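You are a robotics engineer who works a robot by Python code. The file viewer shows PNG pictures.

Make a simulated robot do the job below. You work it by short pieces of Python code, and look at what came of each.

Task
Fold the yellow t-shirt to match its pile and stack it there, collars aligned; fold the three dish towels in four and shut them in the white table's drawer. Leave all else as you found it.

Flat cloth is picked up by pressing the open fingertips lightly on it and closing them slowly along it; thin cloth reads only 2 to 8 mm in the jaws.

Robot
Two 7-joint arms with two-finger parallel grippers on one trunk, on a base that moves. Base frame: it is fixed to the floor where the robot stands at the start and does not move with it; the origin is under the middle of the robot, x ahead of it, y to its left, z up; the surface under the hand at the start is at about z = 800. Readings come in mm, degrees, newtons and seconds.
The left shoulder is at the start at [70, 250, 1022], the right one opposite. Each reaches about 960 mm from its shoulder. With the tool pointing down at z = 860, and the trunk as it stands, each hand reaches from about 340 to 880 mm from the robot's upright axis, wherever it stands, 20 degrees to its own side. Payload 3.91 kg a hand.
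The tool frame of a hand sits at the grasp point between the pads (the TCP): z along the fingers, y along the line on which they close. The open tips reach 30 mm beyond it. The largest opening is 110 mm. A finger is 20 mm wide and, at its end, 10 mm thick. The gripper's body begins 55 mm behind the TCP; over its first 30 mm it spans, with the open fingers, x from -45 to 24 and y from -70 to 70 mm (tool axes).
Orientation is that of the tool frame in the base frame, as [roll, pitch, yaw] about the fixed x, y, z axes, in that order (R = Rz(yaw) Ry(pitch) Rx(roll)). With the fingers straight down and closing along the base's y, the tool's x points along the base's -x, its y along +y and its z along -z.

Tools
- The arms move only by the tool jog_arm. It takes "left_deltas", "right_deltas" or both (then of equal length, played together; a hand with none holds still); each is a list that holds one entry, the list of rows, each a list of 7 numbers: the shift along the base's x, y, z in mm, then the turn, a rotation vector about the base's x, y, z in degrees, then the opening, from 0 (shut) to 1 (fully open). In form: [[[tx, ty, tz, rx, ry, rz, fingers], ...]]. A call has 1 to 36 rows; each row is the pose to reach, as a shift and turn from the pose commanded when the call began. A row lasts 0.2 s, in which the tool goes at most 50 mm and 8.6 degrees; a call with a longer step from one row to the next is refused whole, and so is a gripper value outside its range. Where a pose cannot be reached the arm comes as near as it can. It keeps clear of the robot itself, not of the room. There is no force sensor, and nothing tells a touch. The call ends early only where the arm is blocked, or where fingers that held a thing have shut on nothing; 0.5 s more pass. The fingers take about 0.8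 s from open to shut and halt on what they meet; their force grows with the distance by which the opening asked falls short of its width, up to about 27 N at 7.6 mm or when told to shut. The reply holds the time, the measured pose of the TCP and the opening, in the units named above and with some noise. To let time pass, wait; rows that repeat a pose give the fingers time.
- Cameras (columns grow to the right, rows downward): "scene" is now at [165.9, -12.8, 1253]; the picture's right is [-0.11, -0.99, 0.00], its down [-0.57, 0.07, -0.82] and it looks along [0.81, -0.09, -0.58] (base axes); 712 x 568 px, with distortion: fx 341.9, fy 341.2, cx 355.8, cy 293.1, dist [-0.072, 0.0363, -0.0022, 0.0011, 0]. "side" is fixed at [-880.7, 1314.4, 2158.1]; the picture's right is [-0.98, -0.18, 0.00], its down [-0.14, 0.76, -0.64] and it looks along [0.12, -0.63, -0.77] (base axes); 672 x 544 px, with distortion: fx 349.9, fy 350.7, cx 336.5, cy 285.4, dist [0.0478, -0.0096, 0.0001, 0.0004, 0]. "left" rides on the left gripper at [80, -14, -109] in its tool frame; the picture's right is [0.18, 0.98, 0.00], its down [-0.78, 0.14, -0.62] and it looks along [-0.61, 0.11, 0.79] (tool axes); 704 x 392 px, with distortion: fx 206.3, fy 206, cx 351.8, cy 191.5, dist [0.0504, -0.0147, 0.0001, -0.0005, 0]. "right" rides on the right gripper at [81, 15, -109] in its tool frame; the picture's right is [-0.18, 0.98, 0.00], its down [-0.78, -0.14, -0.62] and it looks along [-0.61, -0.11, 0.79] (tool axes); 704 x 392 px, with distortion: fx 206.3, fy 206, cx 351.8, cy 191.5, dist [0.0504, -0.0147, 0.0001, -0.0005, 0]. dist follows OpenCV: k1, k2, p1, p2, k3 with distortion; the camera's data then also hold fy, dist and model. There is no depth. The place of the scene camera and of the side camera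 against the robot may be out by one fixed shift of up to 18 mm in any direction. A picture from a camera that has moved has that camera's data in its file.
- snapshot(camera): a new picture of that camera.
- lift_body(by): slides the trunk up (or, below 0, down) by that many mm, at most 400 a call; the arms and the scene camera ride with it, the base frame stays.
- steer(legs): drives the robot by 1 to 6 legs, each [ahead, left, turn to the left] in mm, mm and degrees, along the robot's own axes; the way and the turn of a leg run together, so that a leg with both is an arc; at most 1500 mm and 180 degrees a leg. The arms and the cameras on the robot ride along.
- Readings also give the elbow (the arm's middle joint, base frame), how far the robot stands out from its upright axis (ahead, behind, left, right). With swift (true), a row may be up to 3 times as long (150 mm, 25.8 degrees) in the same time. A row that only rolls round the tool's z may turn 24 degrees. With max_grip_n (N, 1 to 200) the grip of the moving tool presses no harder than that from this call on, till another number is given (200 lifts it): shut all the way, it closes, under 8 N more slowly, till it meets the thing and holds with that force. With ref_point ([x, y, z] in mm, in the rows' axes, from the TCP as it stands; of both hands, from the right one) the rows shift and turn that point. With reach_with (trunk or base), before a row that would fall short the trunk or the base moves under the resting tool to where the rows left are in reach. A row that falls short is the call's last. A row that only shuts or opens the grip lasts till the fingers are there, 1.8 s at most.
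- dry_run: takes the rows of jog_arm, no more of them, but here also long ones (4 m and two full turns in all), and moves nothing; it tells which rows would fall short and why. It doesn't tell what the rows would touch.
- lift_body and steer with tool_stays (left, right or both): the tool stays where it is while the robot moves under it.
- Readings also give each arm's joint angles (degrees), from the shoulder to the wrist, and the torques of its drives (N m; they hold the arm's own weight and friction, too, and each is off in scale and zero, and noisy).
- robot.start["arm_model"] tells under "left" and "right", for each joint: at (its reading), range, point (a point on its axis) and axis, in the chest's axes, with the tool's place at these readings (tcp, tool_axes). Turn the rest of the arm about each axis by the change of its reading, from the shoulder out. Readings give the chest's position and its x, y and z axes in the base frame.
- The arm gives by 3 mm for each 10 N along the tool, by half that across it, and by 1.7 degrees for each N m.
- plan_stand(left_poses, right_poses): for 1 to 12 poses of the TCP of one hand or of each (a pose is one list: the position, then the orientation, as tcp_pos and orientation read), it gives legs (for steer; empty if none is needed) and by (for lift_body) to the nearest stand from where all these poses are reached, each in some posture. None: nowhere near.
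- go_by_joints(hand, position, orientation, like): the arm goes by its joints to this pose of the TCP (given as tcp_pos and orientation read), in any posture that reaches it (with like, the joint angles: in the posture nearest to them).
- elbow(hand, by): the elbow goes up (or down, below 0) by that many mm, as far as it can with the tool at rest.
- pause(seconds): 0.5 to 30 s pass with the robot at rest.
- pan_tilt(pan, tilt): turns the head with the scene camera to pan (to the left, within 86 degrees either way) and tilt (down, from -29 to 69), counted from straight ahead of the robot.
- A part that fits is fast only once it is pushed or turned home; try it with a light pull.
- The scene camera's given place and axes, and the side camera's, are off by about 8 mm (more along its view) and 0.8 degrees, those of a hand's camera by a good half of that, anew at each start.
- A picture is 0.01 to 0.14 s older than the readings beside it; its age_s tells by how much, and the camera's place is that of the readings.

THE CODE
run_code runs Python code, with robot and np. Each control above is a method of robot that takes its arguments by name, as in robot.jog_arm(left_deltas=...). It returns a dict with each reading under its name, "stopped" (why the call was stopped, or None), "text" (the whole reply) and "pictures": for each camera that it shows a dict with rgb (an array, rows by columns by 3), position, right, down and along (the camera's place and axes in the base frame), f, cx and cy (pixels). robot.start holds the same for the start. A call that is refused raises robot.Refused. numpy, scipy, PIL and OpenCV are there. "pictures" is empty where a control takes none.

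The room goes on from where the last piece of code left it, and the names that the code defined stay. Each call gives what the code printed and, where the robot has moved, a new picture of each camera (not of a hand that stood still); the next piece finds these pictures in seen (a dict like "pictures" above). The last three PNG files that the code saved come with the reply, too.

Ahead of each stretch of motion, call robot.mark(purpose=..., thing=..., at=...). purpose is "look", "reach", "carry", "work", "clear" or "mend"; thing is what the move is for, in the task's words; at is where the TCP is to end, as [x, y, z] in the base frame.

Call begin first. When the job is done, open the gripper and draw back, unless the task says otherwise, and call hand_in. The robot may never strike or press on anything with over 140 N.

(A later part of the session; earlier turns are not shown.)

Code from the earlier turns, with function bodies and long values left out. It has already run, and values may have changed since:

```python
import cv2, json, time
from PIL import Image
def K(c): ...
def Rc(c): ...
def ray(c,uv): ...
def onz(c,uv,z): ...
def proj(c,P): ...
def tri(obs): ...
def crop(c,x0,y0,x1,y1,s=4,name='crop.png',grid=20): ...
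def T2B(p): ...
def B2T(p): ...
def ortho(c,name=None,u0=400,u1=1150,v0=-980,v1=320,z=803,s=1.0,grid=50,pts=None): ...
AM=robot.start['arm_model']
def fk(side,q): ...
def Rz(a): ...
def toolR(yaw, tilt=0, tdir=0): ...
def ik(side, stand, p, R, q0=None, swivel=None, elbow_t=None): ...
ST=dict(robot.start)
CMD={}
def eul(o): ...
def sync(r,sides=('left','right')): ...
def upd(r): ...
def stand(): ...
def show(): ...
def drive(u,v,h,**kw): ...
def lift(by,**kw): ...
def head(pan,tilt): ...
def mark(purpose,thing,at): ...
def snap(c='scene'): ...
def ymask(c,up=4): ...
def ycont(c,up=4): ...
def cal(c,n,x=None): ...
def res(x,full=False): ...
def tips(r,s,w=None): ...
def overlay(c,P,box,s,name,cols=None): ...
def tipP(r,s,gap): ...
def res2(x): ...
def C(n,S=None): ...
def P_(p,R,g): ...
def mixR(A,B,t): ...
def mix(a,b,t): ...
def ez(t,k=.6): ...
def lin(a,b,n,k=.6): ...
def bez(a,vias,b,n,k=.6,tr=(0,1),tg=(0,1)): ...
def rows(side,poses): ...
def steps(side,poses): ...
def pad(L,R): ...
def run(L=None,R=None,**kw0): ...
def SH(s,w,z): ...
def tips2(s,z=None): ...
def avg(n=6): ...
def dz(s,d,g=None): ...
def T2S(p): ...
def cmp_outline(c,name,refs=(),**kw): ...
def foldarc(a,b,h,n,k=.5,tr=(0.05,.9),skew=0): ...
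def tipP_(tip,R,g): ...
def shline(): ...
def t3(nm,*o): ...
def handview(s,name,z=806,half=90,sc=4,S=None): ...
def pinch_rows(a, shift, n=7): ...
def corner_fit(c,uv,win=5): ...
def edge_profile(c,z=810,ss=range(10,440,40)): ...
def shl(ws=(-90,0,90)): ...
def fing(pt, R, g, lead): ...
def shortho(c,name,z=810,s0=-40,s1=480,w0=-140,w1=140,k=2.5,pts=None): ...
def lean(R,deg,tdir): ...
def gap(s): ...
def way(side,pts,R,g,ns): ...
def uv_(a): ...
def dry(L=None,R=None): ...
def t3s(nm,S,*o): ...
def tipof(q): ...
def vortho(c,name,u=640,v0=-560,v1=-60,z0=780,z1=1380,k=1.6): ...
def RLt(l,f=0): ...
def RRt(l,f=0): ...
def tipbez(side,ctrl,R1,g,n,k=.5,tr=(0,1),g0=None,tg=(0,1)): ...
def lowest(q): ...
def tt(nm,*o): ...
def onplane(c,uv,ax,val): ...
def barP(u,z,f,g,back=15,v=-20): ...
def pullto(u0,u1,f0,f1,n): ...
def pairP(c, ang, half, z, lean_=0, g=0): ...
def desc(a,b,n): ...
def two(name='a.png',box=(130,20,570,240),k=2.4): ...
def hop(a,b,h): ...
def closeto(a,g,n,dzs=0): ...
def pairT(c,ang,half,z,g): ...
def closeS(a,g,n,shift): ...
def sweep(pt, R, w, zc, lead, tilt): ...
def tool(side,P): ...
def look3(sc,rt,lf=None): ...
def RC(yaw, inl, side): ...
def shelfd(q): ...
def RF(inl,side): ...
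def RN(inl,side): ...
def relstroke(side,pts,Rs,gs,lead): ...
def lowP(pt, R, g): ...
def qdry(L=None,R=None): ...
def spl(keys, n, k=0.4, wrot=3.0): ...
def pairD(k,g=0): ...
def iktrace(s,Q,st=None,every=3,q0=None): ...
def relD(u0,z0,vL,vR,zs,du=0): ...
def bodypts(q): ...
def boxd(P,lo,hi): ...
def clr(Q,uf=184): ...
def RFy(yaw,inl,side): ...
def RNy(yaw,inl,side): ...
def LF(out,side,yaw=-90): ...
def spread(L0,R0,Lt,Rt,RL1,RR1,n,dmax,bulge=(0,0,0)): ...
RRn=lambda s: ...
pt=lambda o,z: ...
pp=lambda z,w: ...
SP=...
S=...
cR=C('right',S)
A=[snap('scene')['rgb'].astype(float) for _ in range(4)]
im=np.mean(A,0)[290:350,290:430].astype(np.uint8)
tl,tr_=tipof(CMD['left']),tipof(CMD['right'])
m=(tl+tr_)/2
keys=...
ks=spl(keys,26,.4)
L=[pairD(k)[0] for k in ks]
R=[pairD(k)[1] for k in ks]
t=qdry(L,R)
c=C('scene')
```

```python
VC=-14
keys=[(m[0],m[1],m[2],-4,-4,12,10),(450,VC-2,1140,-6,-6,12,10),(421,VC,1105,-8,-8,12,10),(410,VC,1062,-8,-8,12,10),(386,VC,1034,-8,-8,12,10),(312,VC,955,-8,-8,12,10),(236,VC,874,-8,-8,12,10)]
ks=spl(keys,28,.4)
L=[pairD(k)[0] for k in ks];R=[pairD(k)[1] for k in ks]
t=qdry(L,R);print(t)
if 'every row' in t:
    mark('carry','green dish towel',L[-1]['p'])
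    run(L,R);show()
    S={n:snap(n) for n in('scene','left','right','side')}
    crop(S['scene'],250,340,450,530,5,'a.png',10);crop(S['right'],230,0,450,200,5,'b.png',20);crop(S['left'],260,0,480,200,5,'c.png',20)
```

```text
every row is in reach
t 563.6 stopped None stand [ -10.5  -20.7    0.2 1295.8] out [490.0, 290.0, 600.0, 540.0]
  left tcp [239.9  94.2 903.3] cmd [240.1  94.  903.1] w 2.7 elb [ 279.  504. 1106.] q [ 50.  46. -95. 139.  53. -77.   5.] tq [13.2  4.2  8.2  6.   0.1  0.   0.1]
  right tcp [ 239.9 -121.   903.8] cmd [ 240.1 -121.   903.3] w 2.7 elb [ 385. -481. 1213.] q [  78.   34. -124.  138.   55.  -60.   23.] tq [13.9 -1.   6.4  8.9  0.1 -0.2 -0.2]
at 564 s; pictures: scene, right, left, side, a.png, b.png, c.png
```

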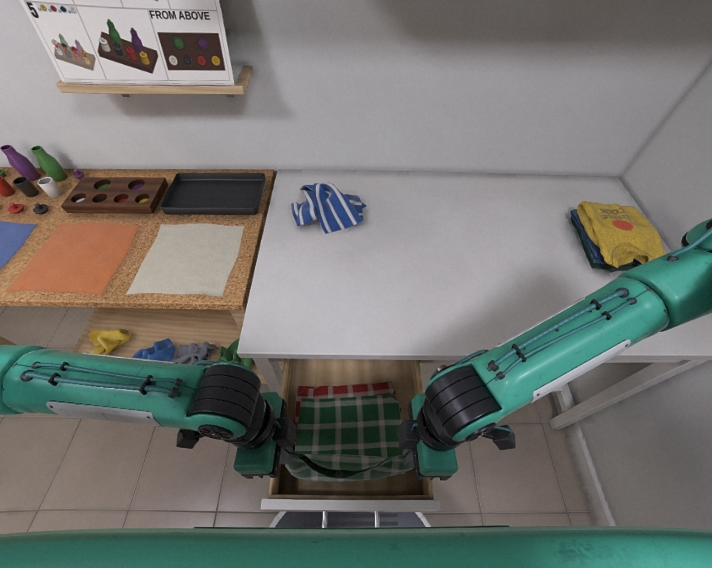

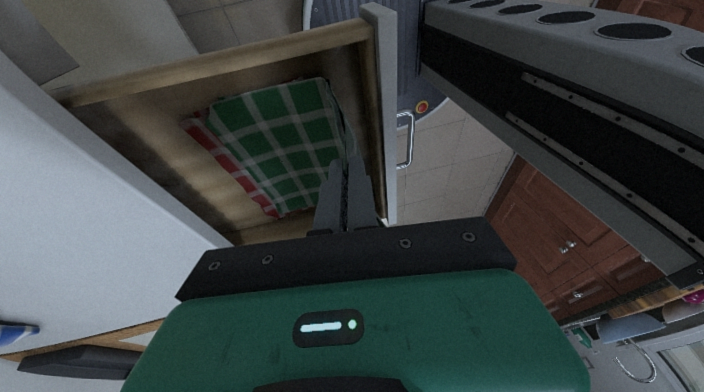

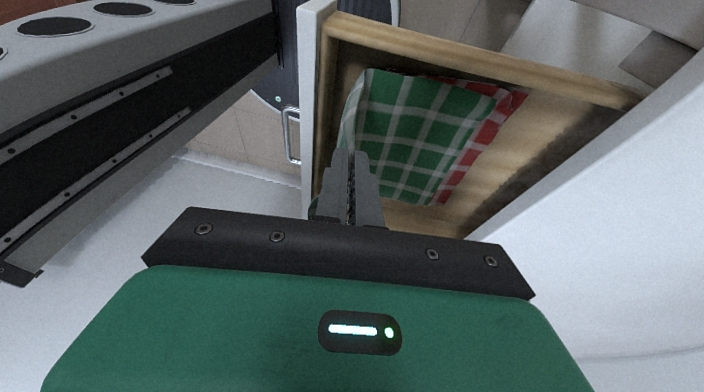

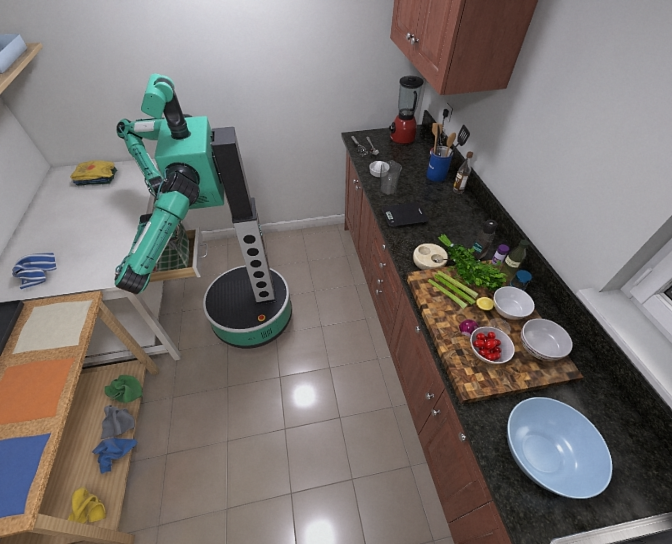

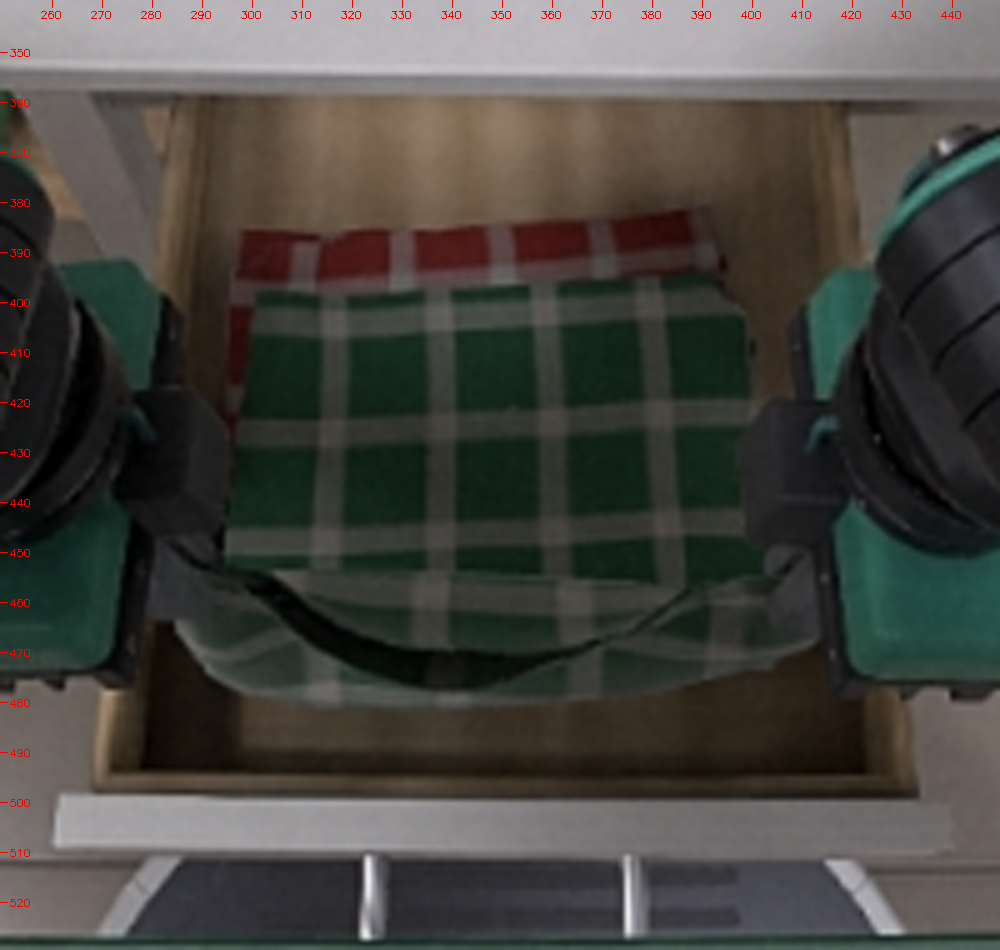

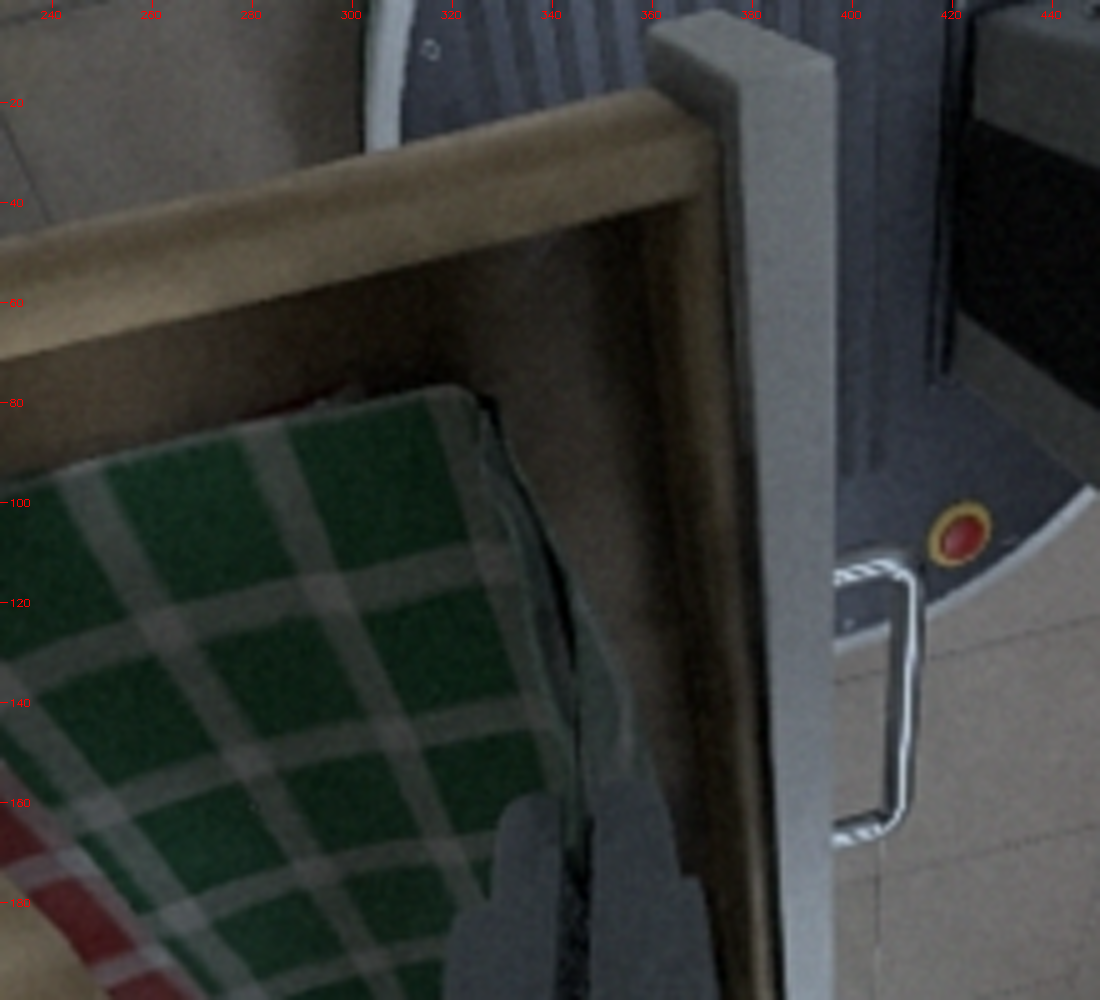

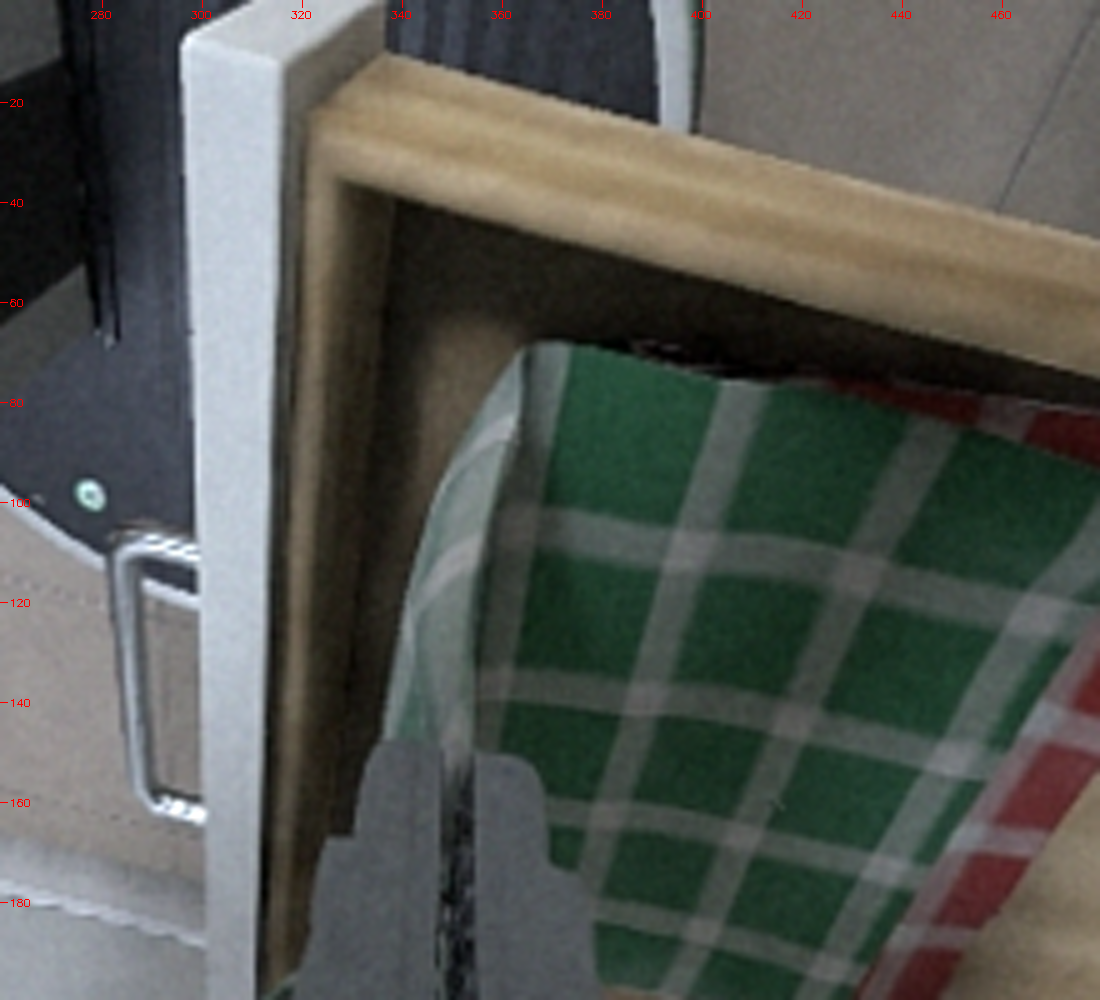

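```python
c=C('scene',S)
for uv in[(301,398),(350,396.5),(393,395.5),(399.5,403),(296,448),(395,444)]: print(uv,onplane(c,uv,2,719).round(0))
cR=C('right',S);cL=C('left',S)
t3s('3rd stripe R',S,('scene',(382.5,445.5)),('right',(297,118)))
t3s('1st stripe R',S,('scene',(379.5,400)),('right',(232,136)))
t3s('3rd stripe L',S,('scene',(315,448)),('left',(399,109)))
t3s('1st stripe L',S,('scene',(316.5,403.5)),('left',(467,122)))
print(onplane(cR,(320,79),2,722).round(0),onplane(cL,(370,69),2,722).round(0))
```

```text
(301, 398) [385. 102. 719.]
(350, 396.5) [389. -11. 719.]
(393, 395.5) [ 390. -111.  719.]
(399.5, 403) [ 373. -125.  719.]
(296, 448) [275. 105. 719.]
(395, 444) [ 283. -108.  719.]
3rd stripe R [289.3 -83.5 696. ] [2.4 3.3]
1st stripe R [389.3 -82.3 702.4] [1.8 3.1]
3rd stripe L [278.3  63.4 722.6] [1.8 2.6]
1st stripe L [373.5  66.  718. ] [0.5 0.8]
[ 244. -135.  722.] [232. 100. 722.]
at 564 s; pictures: none, as the robot has not moved
```

```python
V2=-16
keys=[(236,VC,874,-8,-8,12,10),(230,VC,862,-9,-9,12,10),(268,VC,851,-14,-14,12,10),(316,V2,815,-12,-12,11,9),(350,V2,770,0,0,9,8),(366,V2,732,10,10,7,7)]
ks=spl(keys,20,.4)
L=[pairD(k)[0] for k in ks];R=[pairD(k)[1] for k in ks]
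print(clr(L),clr(R))
t=qdry(L,R);print(t)
if 'every row' in t:
    mark('work','green dish towel',L[-1]['p'])
    run(L,R);show()
    S={n:snap(n) for n in('scene','left','right','side')}
    crop(S['scene'],250,340,450,530,5,'a.png',10);crop(S['right'],250,40,520,240,4,'b.png',20);crop(S['left'],180,40,450,240,4,'c.png',20)
```

```text
{'table': np.float64(38.6), 'lw': np.float64(37.1), 'rw': np.float64(218.8), 'front': np.float64(102.3)} {'table': np.float64(38.6), 'lw': np.float64(219.8), 'rw': np.float64(36.8), 'front': np.float64(102.3)}
every row is in reach
t 568.2 stopped None stand [ -10.5  -20.7    0.2 1295.4] out [480.0, 290.0, 560.0, 510.0]
  left tcp [360.1  89.9 761.8] cmd [360.8  89.4 761.3] w 2.7 elb [ 285.  463. 1063.] q [ 45.  38. -99. 114.  31. -67.  -1.] tq [14.7  3.4  9.1  6.  -0.3 -0.   0. ]
  right tcp [ 360.2 -120.8  761.7] cmd [ 360.8 -121.4  761.3] w 2.7 elb [ 380. -452. 1147.] q [  67.   30. -126.  114.   33.  -56.   20.] tq [15.   0.2  7.8  7.6 -0.2 -0.3 -0.1]
at 568 s; pictures: scene, right, left, side, a.png, b.png, c.png
```

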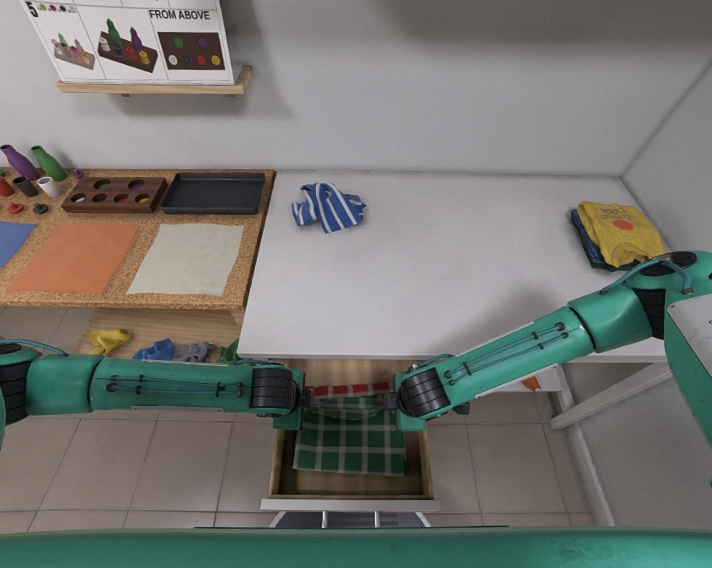

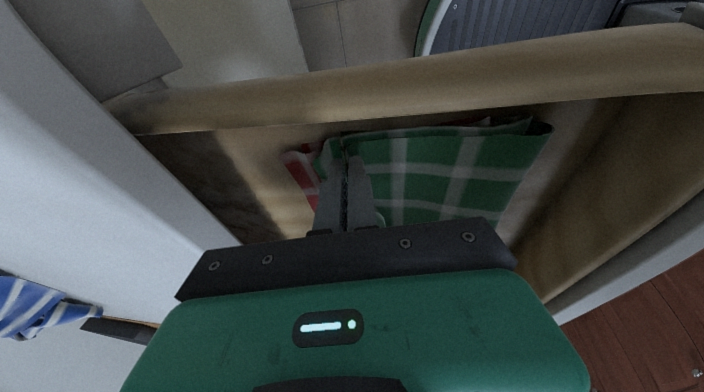

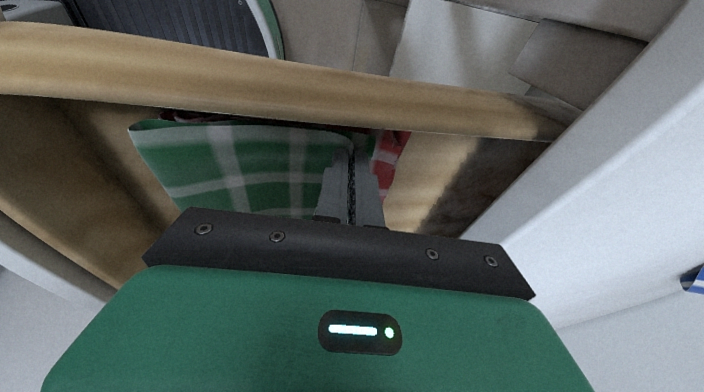

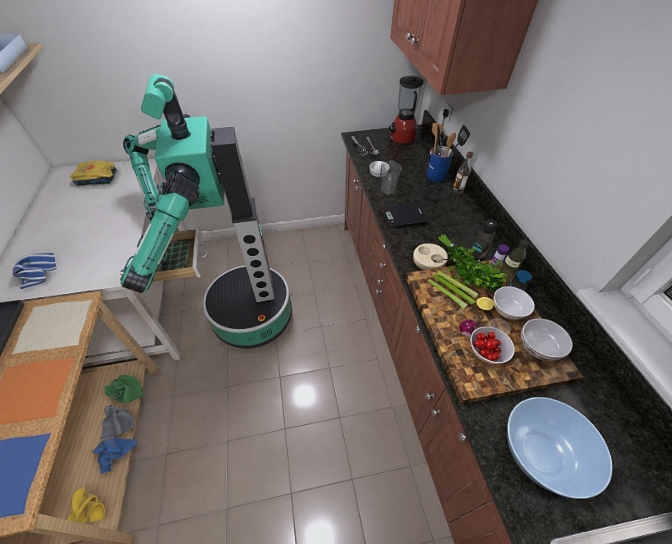

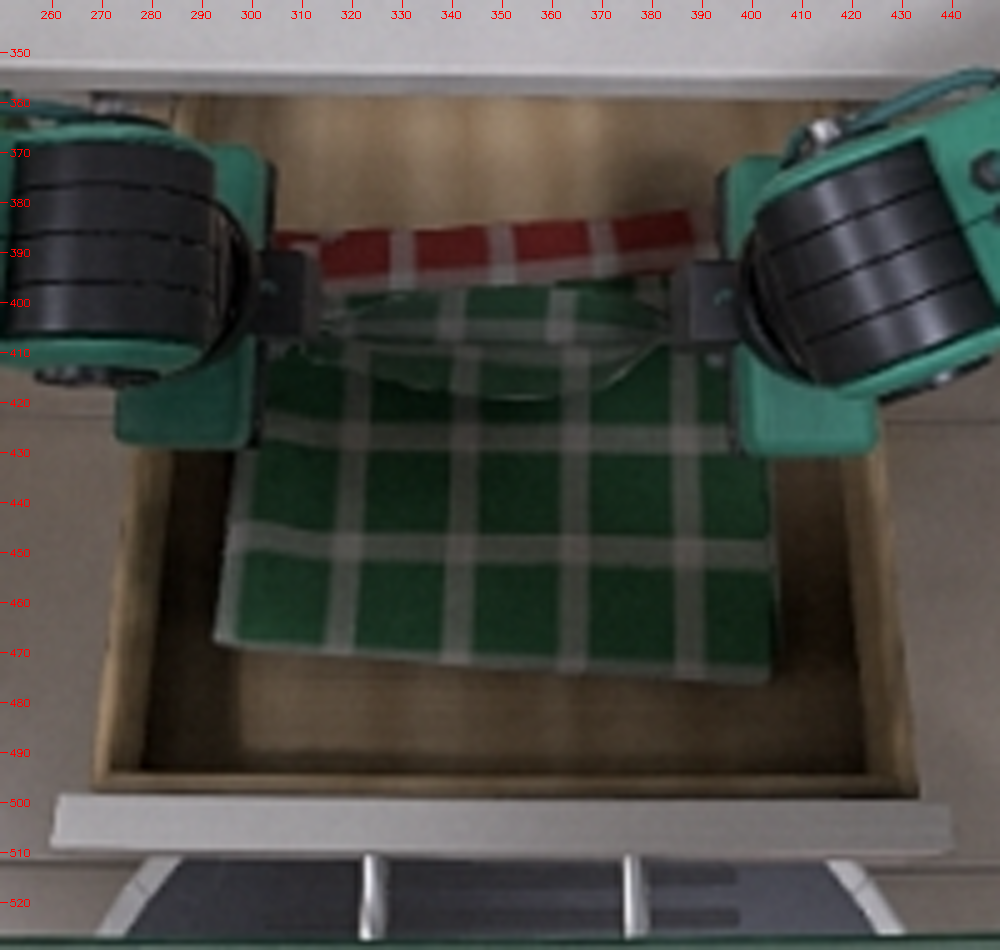

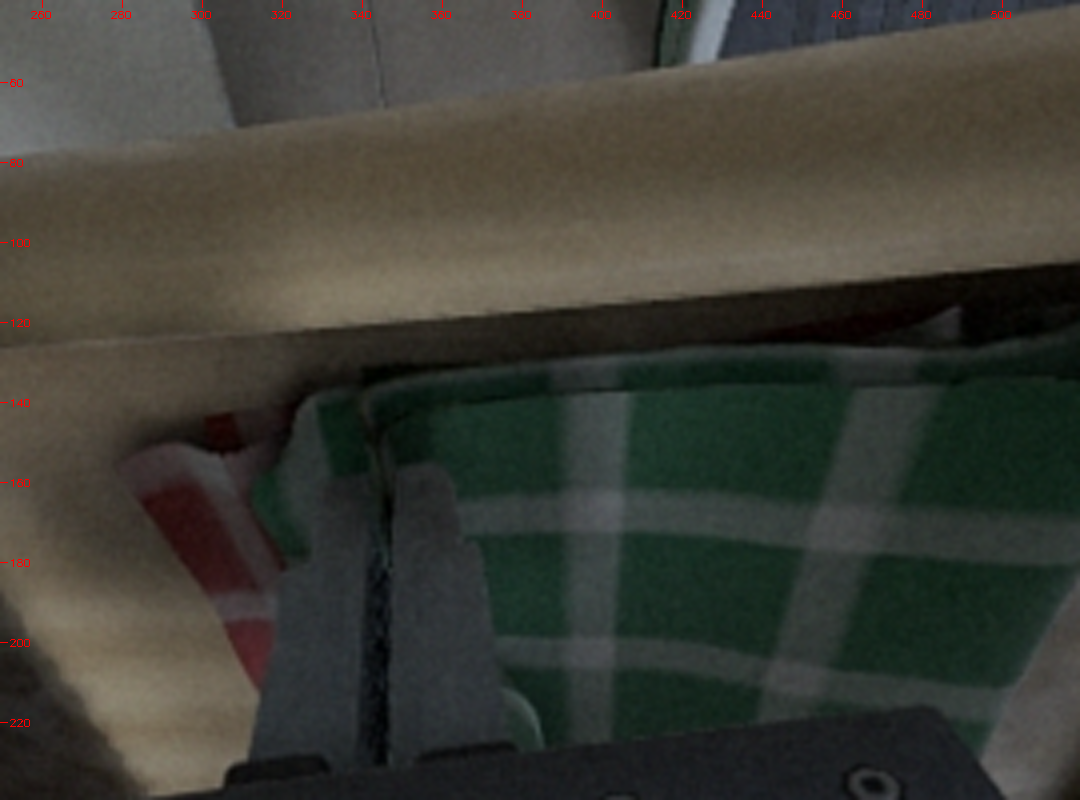

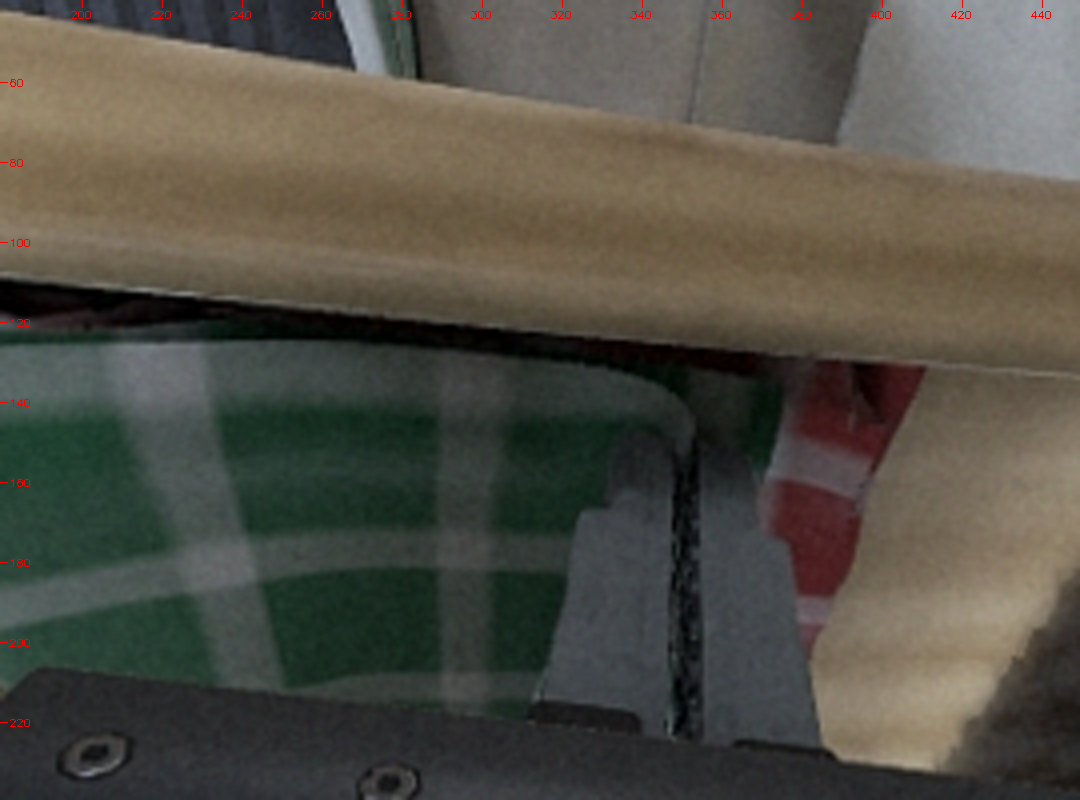

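```python
L,R=relD(365,732,V2+SP/2,V2-SP/2,730,4)
L+=tipbez(L[-1],[(375,V2+SP/2+5,850),(400,150,900)],RLt(8,8),.3,5,.3)
R+=tipbez(R[-1],[(378,V2-SP/2-5,850),(400,-190,900)],RRt(8,8),.3,5,.3)
print(clr(L),clr(R))
t=qdry(L,R);print(t)
if 'every row' in t:
    mark('clear','green dish towel',L[-1]['p'])
    run(L,R);show()
    S={n:snap(n) for n in('scene','left','right','side')}
    crop(S['scene'],250,340,450,530,5,'a.png',10);crop(S['scene'],270,165,390,250,9,'b.png',10)
```

```text
{'table': np.float64(35.6), 'lw': np.float64(29.4), 'rw': np.float64(210.0), 'front': np.float64(104.1)} {'table': np.float64(33.3), 'lw': np.float64(214.2), 'rw': np.float64(26.4), 'front': np.float64(108.0)}
every row is in reach
t 571.5 stopped None stand [ -10.6  -20.6    0.2 1295.8] out [460.0, 290.0, 620.0, 610.0]
  left tcp [395.7 154.5 930.1] cmd [395.9 154.2 929.4] w 32.8 elb [ 279.  538. 1166.] q [ 60.  53. -90. 130.  54. -75. -10.] tq [15.4  3.9 10.2  3.9 -0.3 -0.   0.1]
  right tcp [ 394.8 -193.   929.7] cmd [ 395.9 -194.2  929.4] w 32.8 elb [ 341. -550. 1284.] q [  90.   47. -124.  130.   56.  -57.    4.] tq [14.9 -2.5  8.8  5.4 -0.1 -0.2 -0. ]
at 572 s; pictures: scene, right, left, side, a.png, b.png
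```

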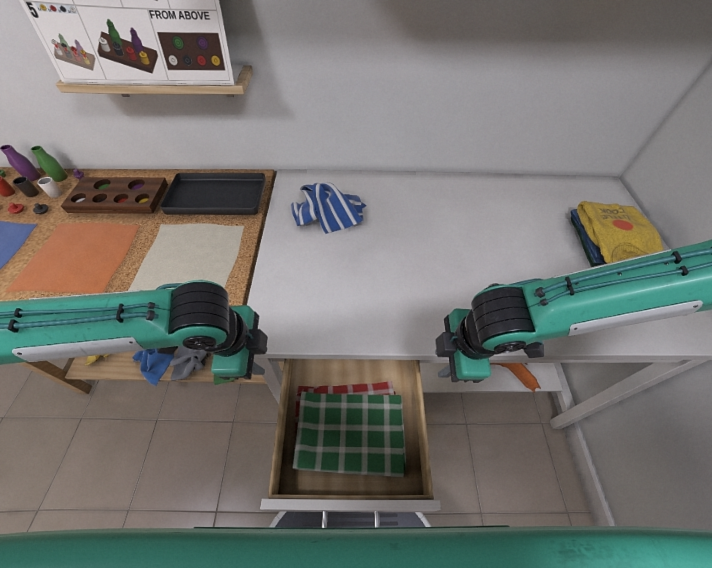

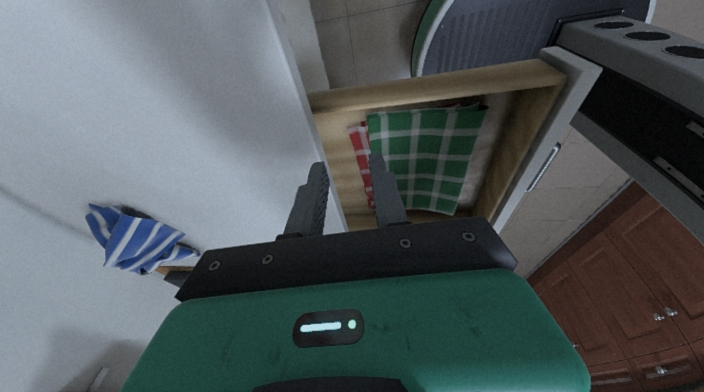

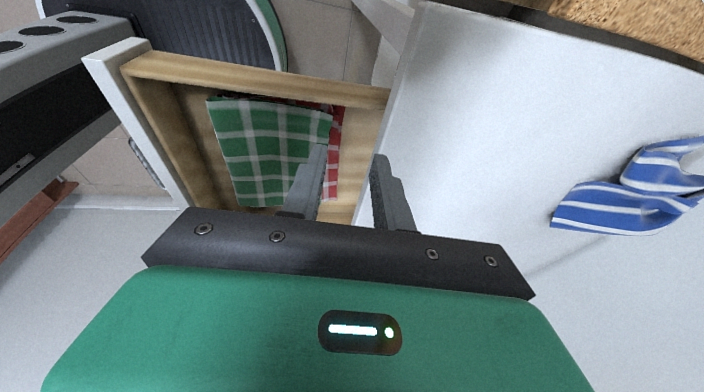

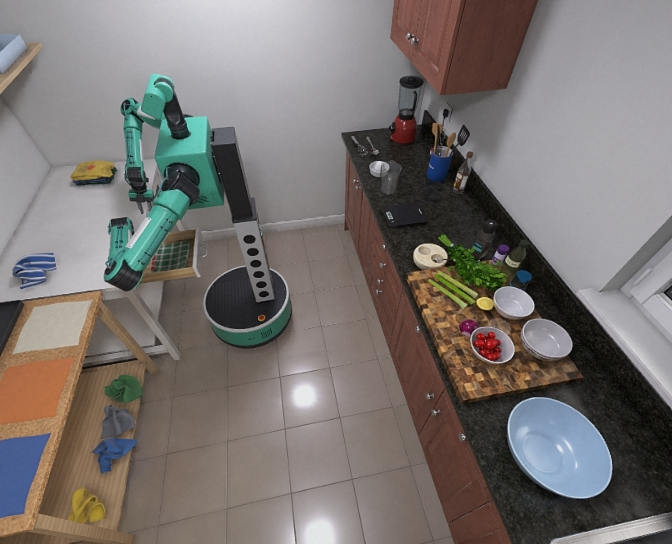

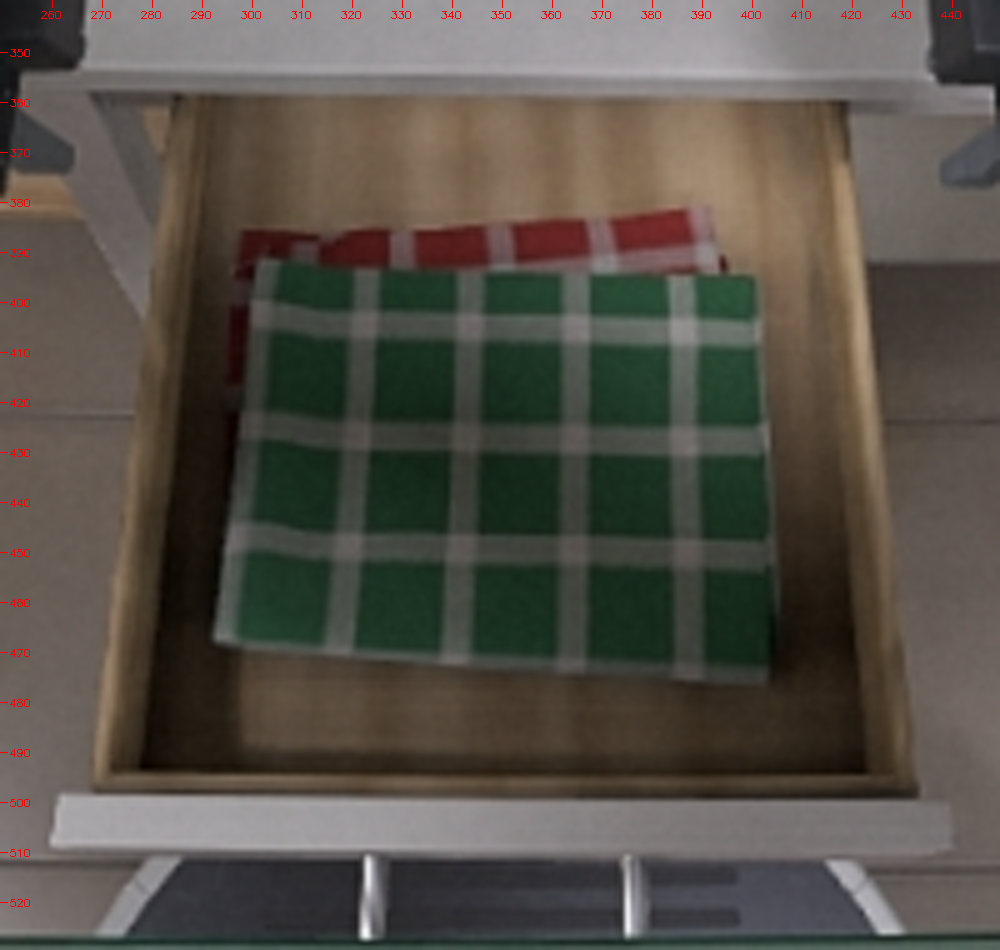

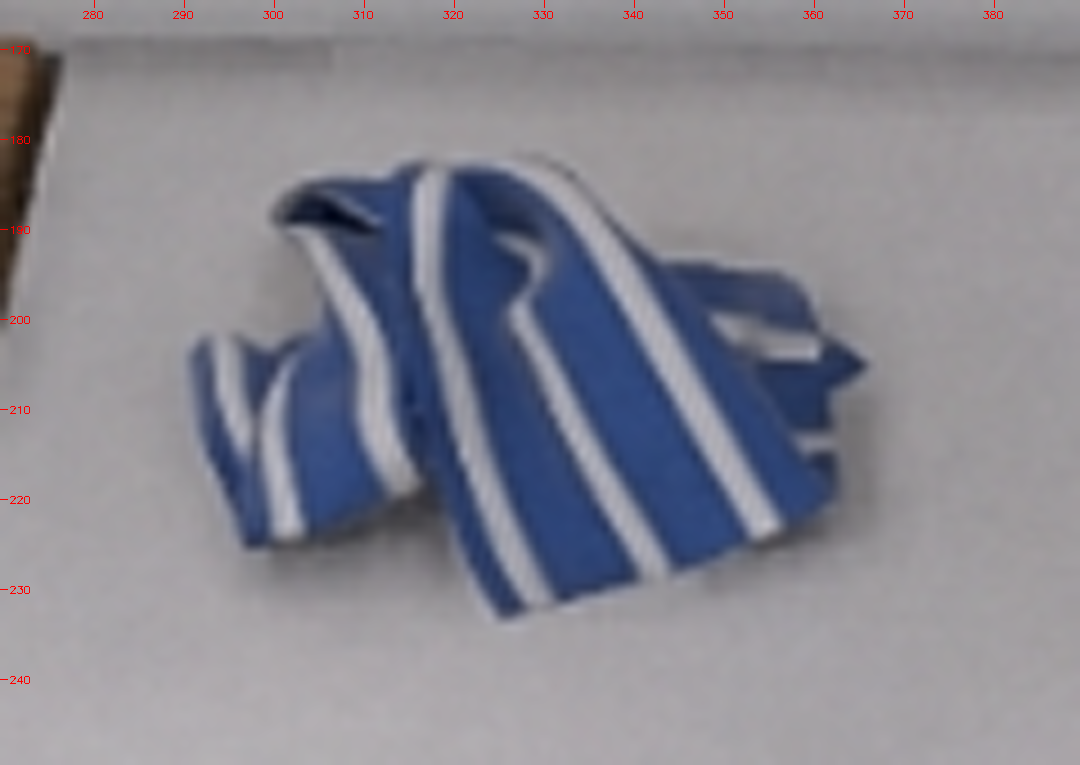

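```python
def avg(n,k=4):
    A=[snap(n) for _ in range(k)];d=dict(A[0]);d['rgb']=np.mean([a['rgb'].astype(float) for a in A],0).astype(np.uint8);return d
S={n:avg(n) for n in('scene','left','right','side')}
crop(S['left'],535,120,704,250,6,'a.png',10);crop(S['right'],75,190,215,290,7,'b.png',10);crop(S['side'],0,240,70,300,14,'c.png',10)
```

```text
at 572 s; pictures: a.png, b.png, c.png
```

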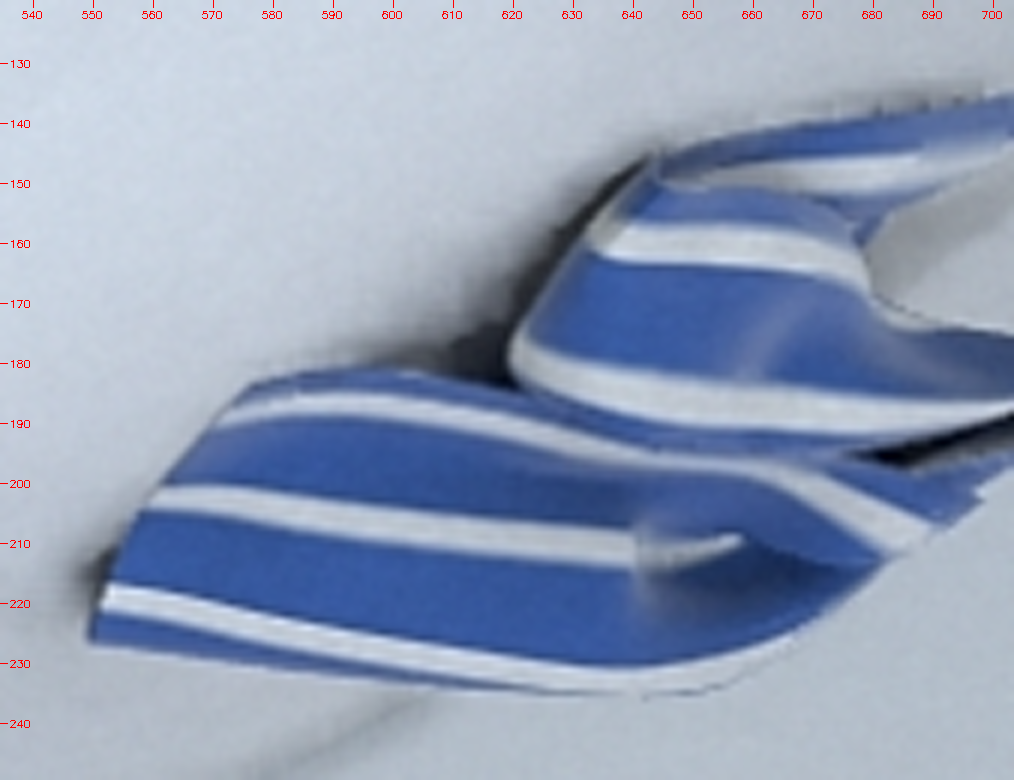

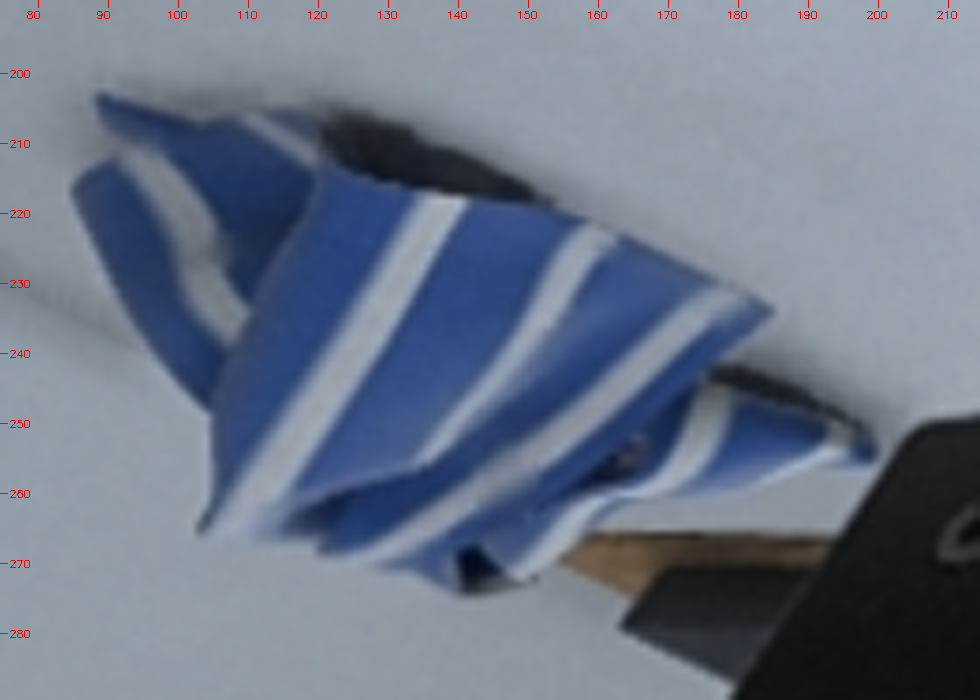

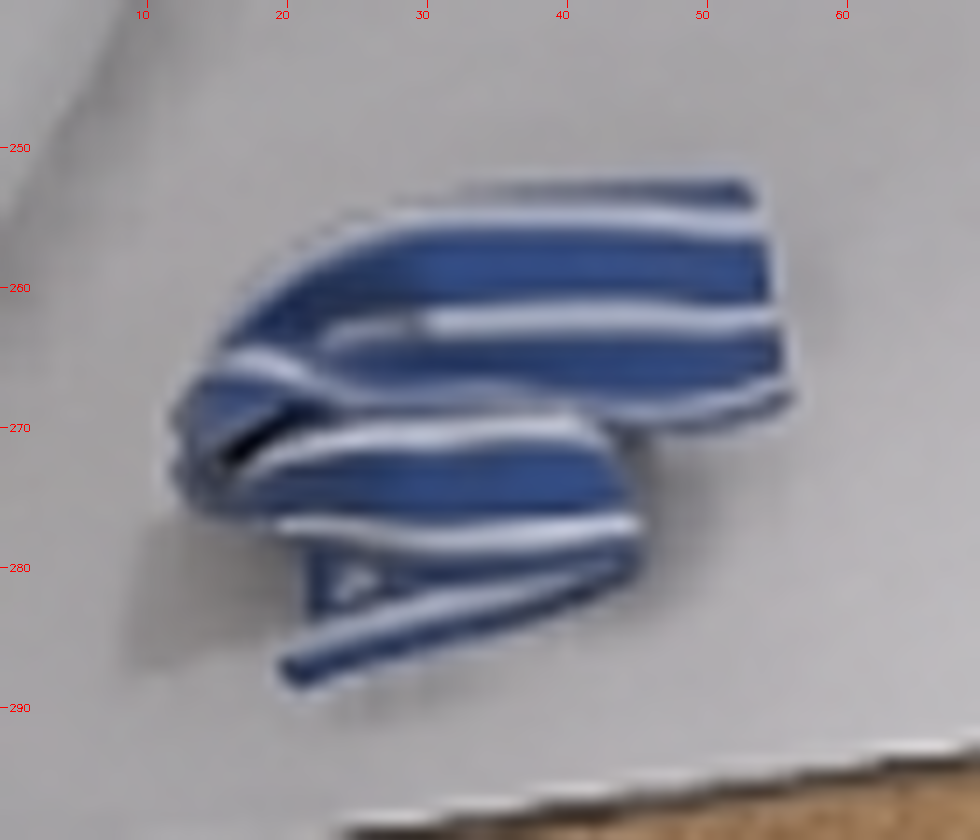

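```python
A=t3s('A',S,('scene',(325,233)),('left',(576,184)),('right',(185,234)))
B=t3s('B',S,('scene',(362,221)),('left',(549.5,226.5)),('right',(120,213)))
s1=t3s('s1',S,('scene',(329.3,232)),('left',(571.5,189.5)),('right',(178.5,230.5)))
s2=t3s('s2',S,('scene',(342.5,229)),('left',(559.5,202.5)),('right',(160.5,222.5)))
s3=t3s('s3',S,('scene',(355,224)),('left',(552,219)),('right',(138,217.5)))
Cc=t3s('C',S,('scene',(366,205)),('right',(88.5,202.5)))
t3s('kink',S,('scene',(327,199)),('left',(641,211)),('right',(135,255)))
c=C('scene',S)
for uv in[(322,226),(319.5,219),(317,210)]:
    print(uv,[onplane(c,uv,2,z).round(0) for z in(805,820,835,850)])
cL=C('left',S)
for uv in[(590,181),(605,181),(622,184.5)]:
    print(uv,[onplane(cL,uv,2,z).round(0) for z in(805,820,835,850)])
print(AM['right']['range'],AM['left']['range'])
```

```text
A [840.4  56.  807.2] [3.3 0.5 5.6]
B [873.4 -50.3 826.7] [4.3 2.2 8.8]
s1 [845.6  42.9 807. ] [3.7 0.7 6. ]
s2 [856.2   6.5 808.9] [3.5 1.2 6.6]
s3 [862.7 -29.3 822.4] [3.5 1.7 6.8]
C [953.8 -66.2 811.8] [3.2 7.8]
kink [923.6  52.2 862.3] [3.5 3.  6.4]
(322, 226) [array([859.,  70., 805.]), array([843.,  68., 820.]), array([828.,  66., 835.]), array([812.,  65., 850.])]
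(319.5, 219) [array([888.,  79., 805.]), array([872.,  77., 820.]), array([856.,  75., 835.]), array([839.,  73., 850.])]
(317, 210) [array([928.,  88., 805.]), array([910.,  86., 820.]), array([893.,  84., 835.]), array([876.,  82., 850.])]
(590, 181) [array([866.,  64., 805.]), array([832.,  77., 820.]), array([798.,  89., 835.]), array([765., 102., 850.])]
(605, 181) [array([898.,  66., 805.]), array([862.,  79., 820.]), array([826.,  91., 835.]), array([790., 104., 850.])]
(622, 184.5) [array([949.,  60., 805.]), array([910.,  73., 820.]), array([870.,  86., 835.]), array([831.,  99., 850.])]
[[-66.0, 170.0], [-23.0, 147.0], [-147.0, 147.0], [2.0, 144.0], [-164.0, 164.0], [-115.0, 115.0], [-172.0, 172.0]] [[-66.0, 170.0], [-23.0, 147.0], [-147.0, 147.0], [2.0, 144.0], [-164.0, 164.0], [-115.0, 115.0], [-172.0, 172.0]]
at 572 s; pictures: none, as the robot has not moved
```

```python
st=(83,60,0,1296)
q0=np.array(ST['right_joint angles'])
a=CMD['right'];a=P_(a['p']+[93,80,0],a['R'],a['g'])
for yw in(197,17):
    Q=tipbez(a,[(650,-60,950),(850,30,930),(853,30,850)],toolR(yw,0,0),.33,18)
    print(yw);q=iktrace('right',Q+[tipP_((853,30,802),toolR(yw),.33)],st,4,q0)
```

```text
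197
right 0 [  91.   45. -125.  128.   60.  -55.   -3.] 0.0 tip [ 508. -105.  905.] elb [ 450. -463. 1292.] wr [ 480. -136. 1121.]
right 4 [  95.   36. -122.  111.   80.  -53.  -40.] 0.0 tip [607. -70. 924.] elb [ 491. -410. 1318.] wr [ 589. -100. 1141.]
right 8 [  91.   22. -115.   83.   96.  -59.  -85.] 0.0 tip [731. -21. 924.] elb [ 534. -324. 1294.] wr [ 723.  -44. 1142.]
right 12 [  83.    7. -111.   50.  101.  -67. -128.] 0.0 tip [822.  17. 896.] elb [ 553. -217. 1243.] wr [ 821.    5. 1116.]
right 16 [  76.   -6. -110.   24.  102.  -70. -162.] 0.0 tip [852.  30. 858.] elb [ 541. -132. 1198.] wr [ 852.   28. 1078.]
right 18 [  69.  -10.  -99.   13.   90.  -68. -172.] 9.1 tip [853.  30. 802.] elb [ 521.  -99. 1156.] wr [ 853.   30. 1022.]
17
right 0 [  90.   46. -123.  129.   59.  -57.    5.] 0.0 tip [ 508. -105.  905.] elb [ 449. -464. 1287.] wr [ 478. -134. 1121.]
right 4 [  91.   37. -117.  113.   74.  -59.    9.] 0.0 tip [607. -70. 924.] elb [ 489. -414. 1296.] wr [ 580.  -90. 1141.]
right 8 [  88.   23. -111.   85.   87.  -64.   10.] 0.0 tip [731. -21. 924.] elb [ 533. -327. 1279.] wr [ 710.  -32. 1143.]
right 12 [  82.    7. -108.   53.   94.  -68.   11.] 0.0 tip [822.  17. 896.] elb [ 552. -222. 1237.] wr [ 811.   13. 1116.]
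right 16 [  76.   -5. -106.   26.   97.  -71.   11.] 0.0 tip [852.  30. 858.] elb [ 541. -137. 1195.] wr [ 850.   29. 1078.]
right 18 [  69.  -14. -104.    6.   97.  -68.    4.] 7.7 tip [853.  30. 802.] elb [ 514.  -77. 1155.] wr [ 853.   30. 1022.]
at 572 s; pictures: none, as the robot has not moved
```

```python
def moved(a,st):
    s=stand();R=Rz(st[2]-s[2]);p=R@(a['p']-[s[0],s[1],0])+[st[0],st[1],0];return P_(p,R@a['R'],a['g'])
for st in[(75,-60,24,1296)]:
    a=moved(CMD['right'],st)
    for yw in(195,):
        Q=tipbez(a,[(650,-30,950),(850,30,930),(853,30,850)],toolR(yw,0,0),.33,18)
        print(st,yw);q=iktrace('right',Q+[tipP_((853,30,802),toolR(yw),.33)],st,4,q0)
def mir(a,v0,vg=-150):
    M=np.diag([1,-1,1]);p=a['p'].copy();p[1]=v0-(p[1]-vg)
    return P_(p,M@a['R']@M,a['g'])
Mm=np.diag([1,-1,1])
def RFm(out,side): return Mm@LF(out,side)@Mm
def LNm(inl,side): return Mm@RN(inl,side)@Mm
st2=(20,-110,0,1296)
Q=[tipP_((712,v,z),RFm(o,s),0) for v,z,o,s in[(11,1305,18,54),(11,1278,18,54),(-120,1140,12,45),(-244,1001,6,30),(-187,984,4,20),(-124,934,2,10),(-79,873,0,5),(-64,816,0,0)]]
iktrace('right',Q,st2,1,q0);print([round(shelfd(q)) for q in Q])
Q=[tipP_((432,v,z),LNm(o,s),0) for v,z,o,s in[(11,1310,0,-15),(11,1278,0,-15),(-120,1140,0,-15),(-244,1001,0,-10),(-187,984,0,0),(-124,934,0,5),(-79,873,0,10),(-64,816,0,10)]]
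iktrace('left',Q,st2,1);
```

```text
(75, -60, 24, 1296) 195
right 0 [  91.   47. -125.  129.   59.  -55.   -2.] 0.0 tip [532. -47. 905.] elb [ 619. -399. 1293.] wr [ 518.  -87. 1121.]
right 4 [  97.   45. -125.  116.   78.  -53.  -38.] 0.0 tip [619. -30. 924.] elb [ 623. -386. 1323.] wr [ 612.  -63. 1141.]
right 8 [  94.   38. -120.   92.   95.  -57.  -79.] 0.0 tip [734.  -2. 924.] elb [ 636. -340. 1312.] wr [ 734.  -25. 1143.]
right 12 [  87.   29. -116.   67.  101.  -62. -115.] 0.0 tip [822.  21. 896.] elb [ 644. -273. 1273.] wr [ 824.   10. 1116.]
right 16 [  82.   22. -115.   53.  102.  -63. -138.] 0.0 tip [852.  30. 858.] elb [ 639. -229. 1238.] wr [ 853.   28. 1078.]
right 18 [  76.   18. -115.   45.  102.  -61. -145.] 0.0 tip [853.  30. 802.] elb [ 629. -206. 1199.] wr [ 853.   30. 1022.]
right 0 [ 96.  20. -80.  84.  98. -47. -17.] 0.0 tip [ 712.   11. 1305.] elb [ 474. -476. 1343.] wr [ 644. -158. 1428.]
right 1 [ 94.  20. -81.  85.  97. -45. -17.] 0.0 tip [ 712.   11. 1278.] elb [ 474. -480. 1329.] wr [ 644. -158. 1401.]
right 2 [ 84.  33. -83.  89. 102. -51. -36.] 0.0 tip [ 712. -120. 1140.] elb [ 438. -563. 1267.] wr [ 666. -272. 1292.]
right 3 [ 79.  39. -89.  83. 102. -59. -51.] 0.0 tip [ 712. -244. 1001.] elb [ 412. -595. 1236.] wr [ 689. -353. 1190.]
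right 4 [ 82.  29. -94.  79.  95. -63. -41.] 0.0 tip [ 712. -187.  984.] elb [ 451. -534. 1248.] wr [ 697. -262. 1190.]
right 5 [ 82.  15. -99.  69.  91. -67. -36.] 0.0 tip [ 712. -124.  934.] elb [ 481. -445. 1238.] wr [ 704. -162. 1151.]
right 6 [  77.    4. -102.   55.   90.  -68.  -38.] 0.0 tip [712. -79. 873.] elb [ 484. -367. 1205.] wr [ 712.  -98. 1092.]
right 7 [  72.   -4. -105.   42.   88.  -68.  -41.] 0.0 tip [712. -64. 816.] elb [ 472. -310. 1173.] wr [ 712.  -64. 1036.]
[104, 130, 230, 325, 326, 365, 422, 478]
left 0 [109.  45. -72. 121. 121. -93.  83.] 0.0 tip [ 432.   11. 1310.] elb [ 371.  411. 1397.] wr [ 432.   68. 1523.]
left 1 [106.  46. -74. 124. 117. -91.  83.] 0.0 tip [ 432.   11. 1278.] elb [ 370.  417. 1382.] wr [ 432.   68. 1491.]
left 2 [ 95.  27. -86. 124.  96. -78.  97.] 0.0 tip [ 432. -120. 1140.] elb [ 457.  306. 1330.] wr [ 432.  -63. 1353.]
left 3 [ 85.   5. -98. 107.  81. -74. 103.] 0.0 tip [ 432. -244. 1001.] elb [ 492.  157. 1261.] wr [ 432. -206. 1218.]
left 4 [  87.    7. -101.  109.   83.  -80.  103.] 0.0 tip [ 432. -187.  984.] elb [ 492.  172. 1271.] wr [ 432. -187. 1204.]
left 5 [  85.   13. -108.  112.   79.  -80.  102.] 0.0 tip [ 432. -124.  934.] elb [ 486.  209. 1255.] wr [ 432. -143. 1153.]
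left 6 [  81.   15. -114.  110.   74.  -79.  101.] 0.0 tip [432. -79. 873.] elb [ 480.  223. 1229.] wr [ 432. -117. 1090.]
left 7 [  77.   15. -118.  107.   68.  -75.   99.] 0.0 tip [432. -64. 816.] elb [ 472.  227. 1198.] wr [ 432. -102. 1033.]
at 572 s; pictures: none, as the robot has not moved
```

```python
mark('reach','blue dish towel',(853,30,832))
drive(75,-60,24);show()
S={n:avg(n,2) for n in('scene',)}
crop(S['scene'],400,170,560,290,7,'a.png',10)
```

```text
t 573.2 stopped None stand [  72.9  -58.9   23.9 1295.7] out [460.0, 290.0, 620.0, 610.0]
  left tcp [375.5 264.9 930.5] cmd [375.5 264.9 930.5] w 32.8 elb [ 116.  569. 1166.] q [ 60.  53. -90. 130.  54. -75. -10.] tq [15.8  3.4 10.2  3.9 -0.2  0.   0. ]
  right tcp [515.3 -53.4 930.3] cmd [515.3 -53.4 930.3] w 32.8 elb [ 611. -400. 1284.] q [  90.   47. -124.  130.   56.  -57.    4.] tq [14.8 -3.   8.4  4.3 -0.  -0.1 -0.2]
at 573 s; pictures: scene, right, left, side, a.png
```

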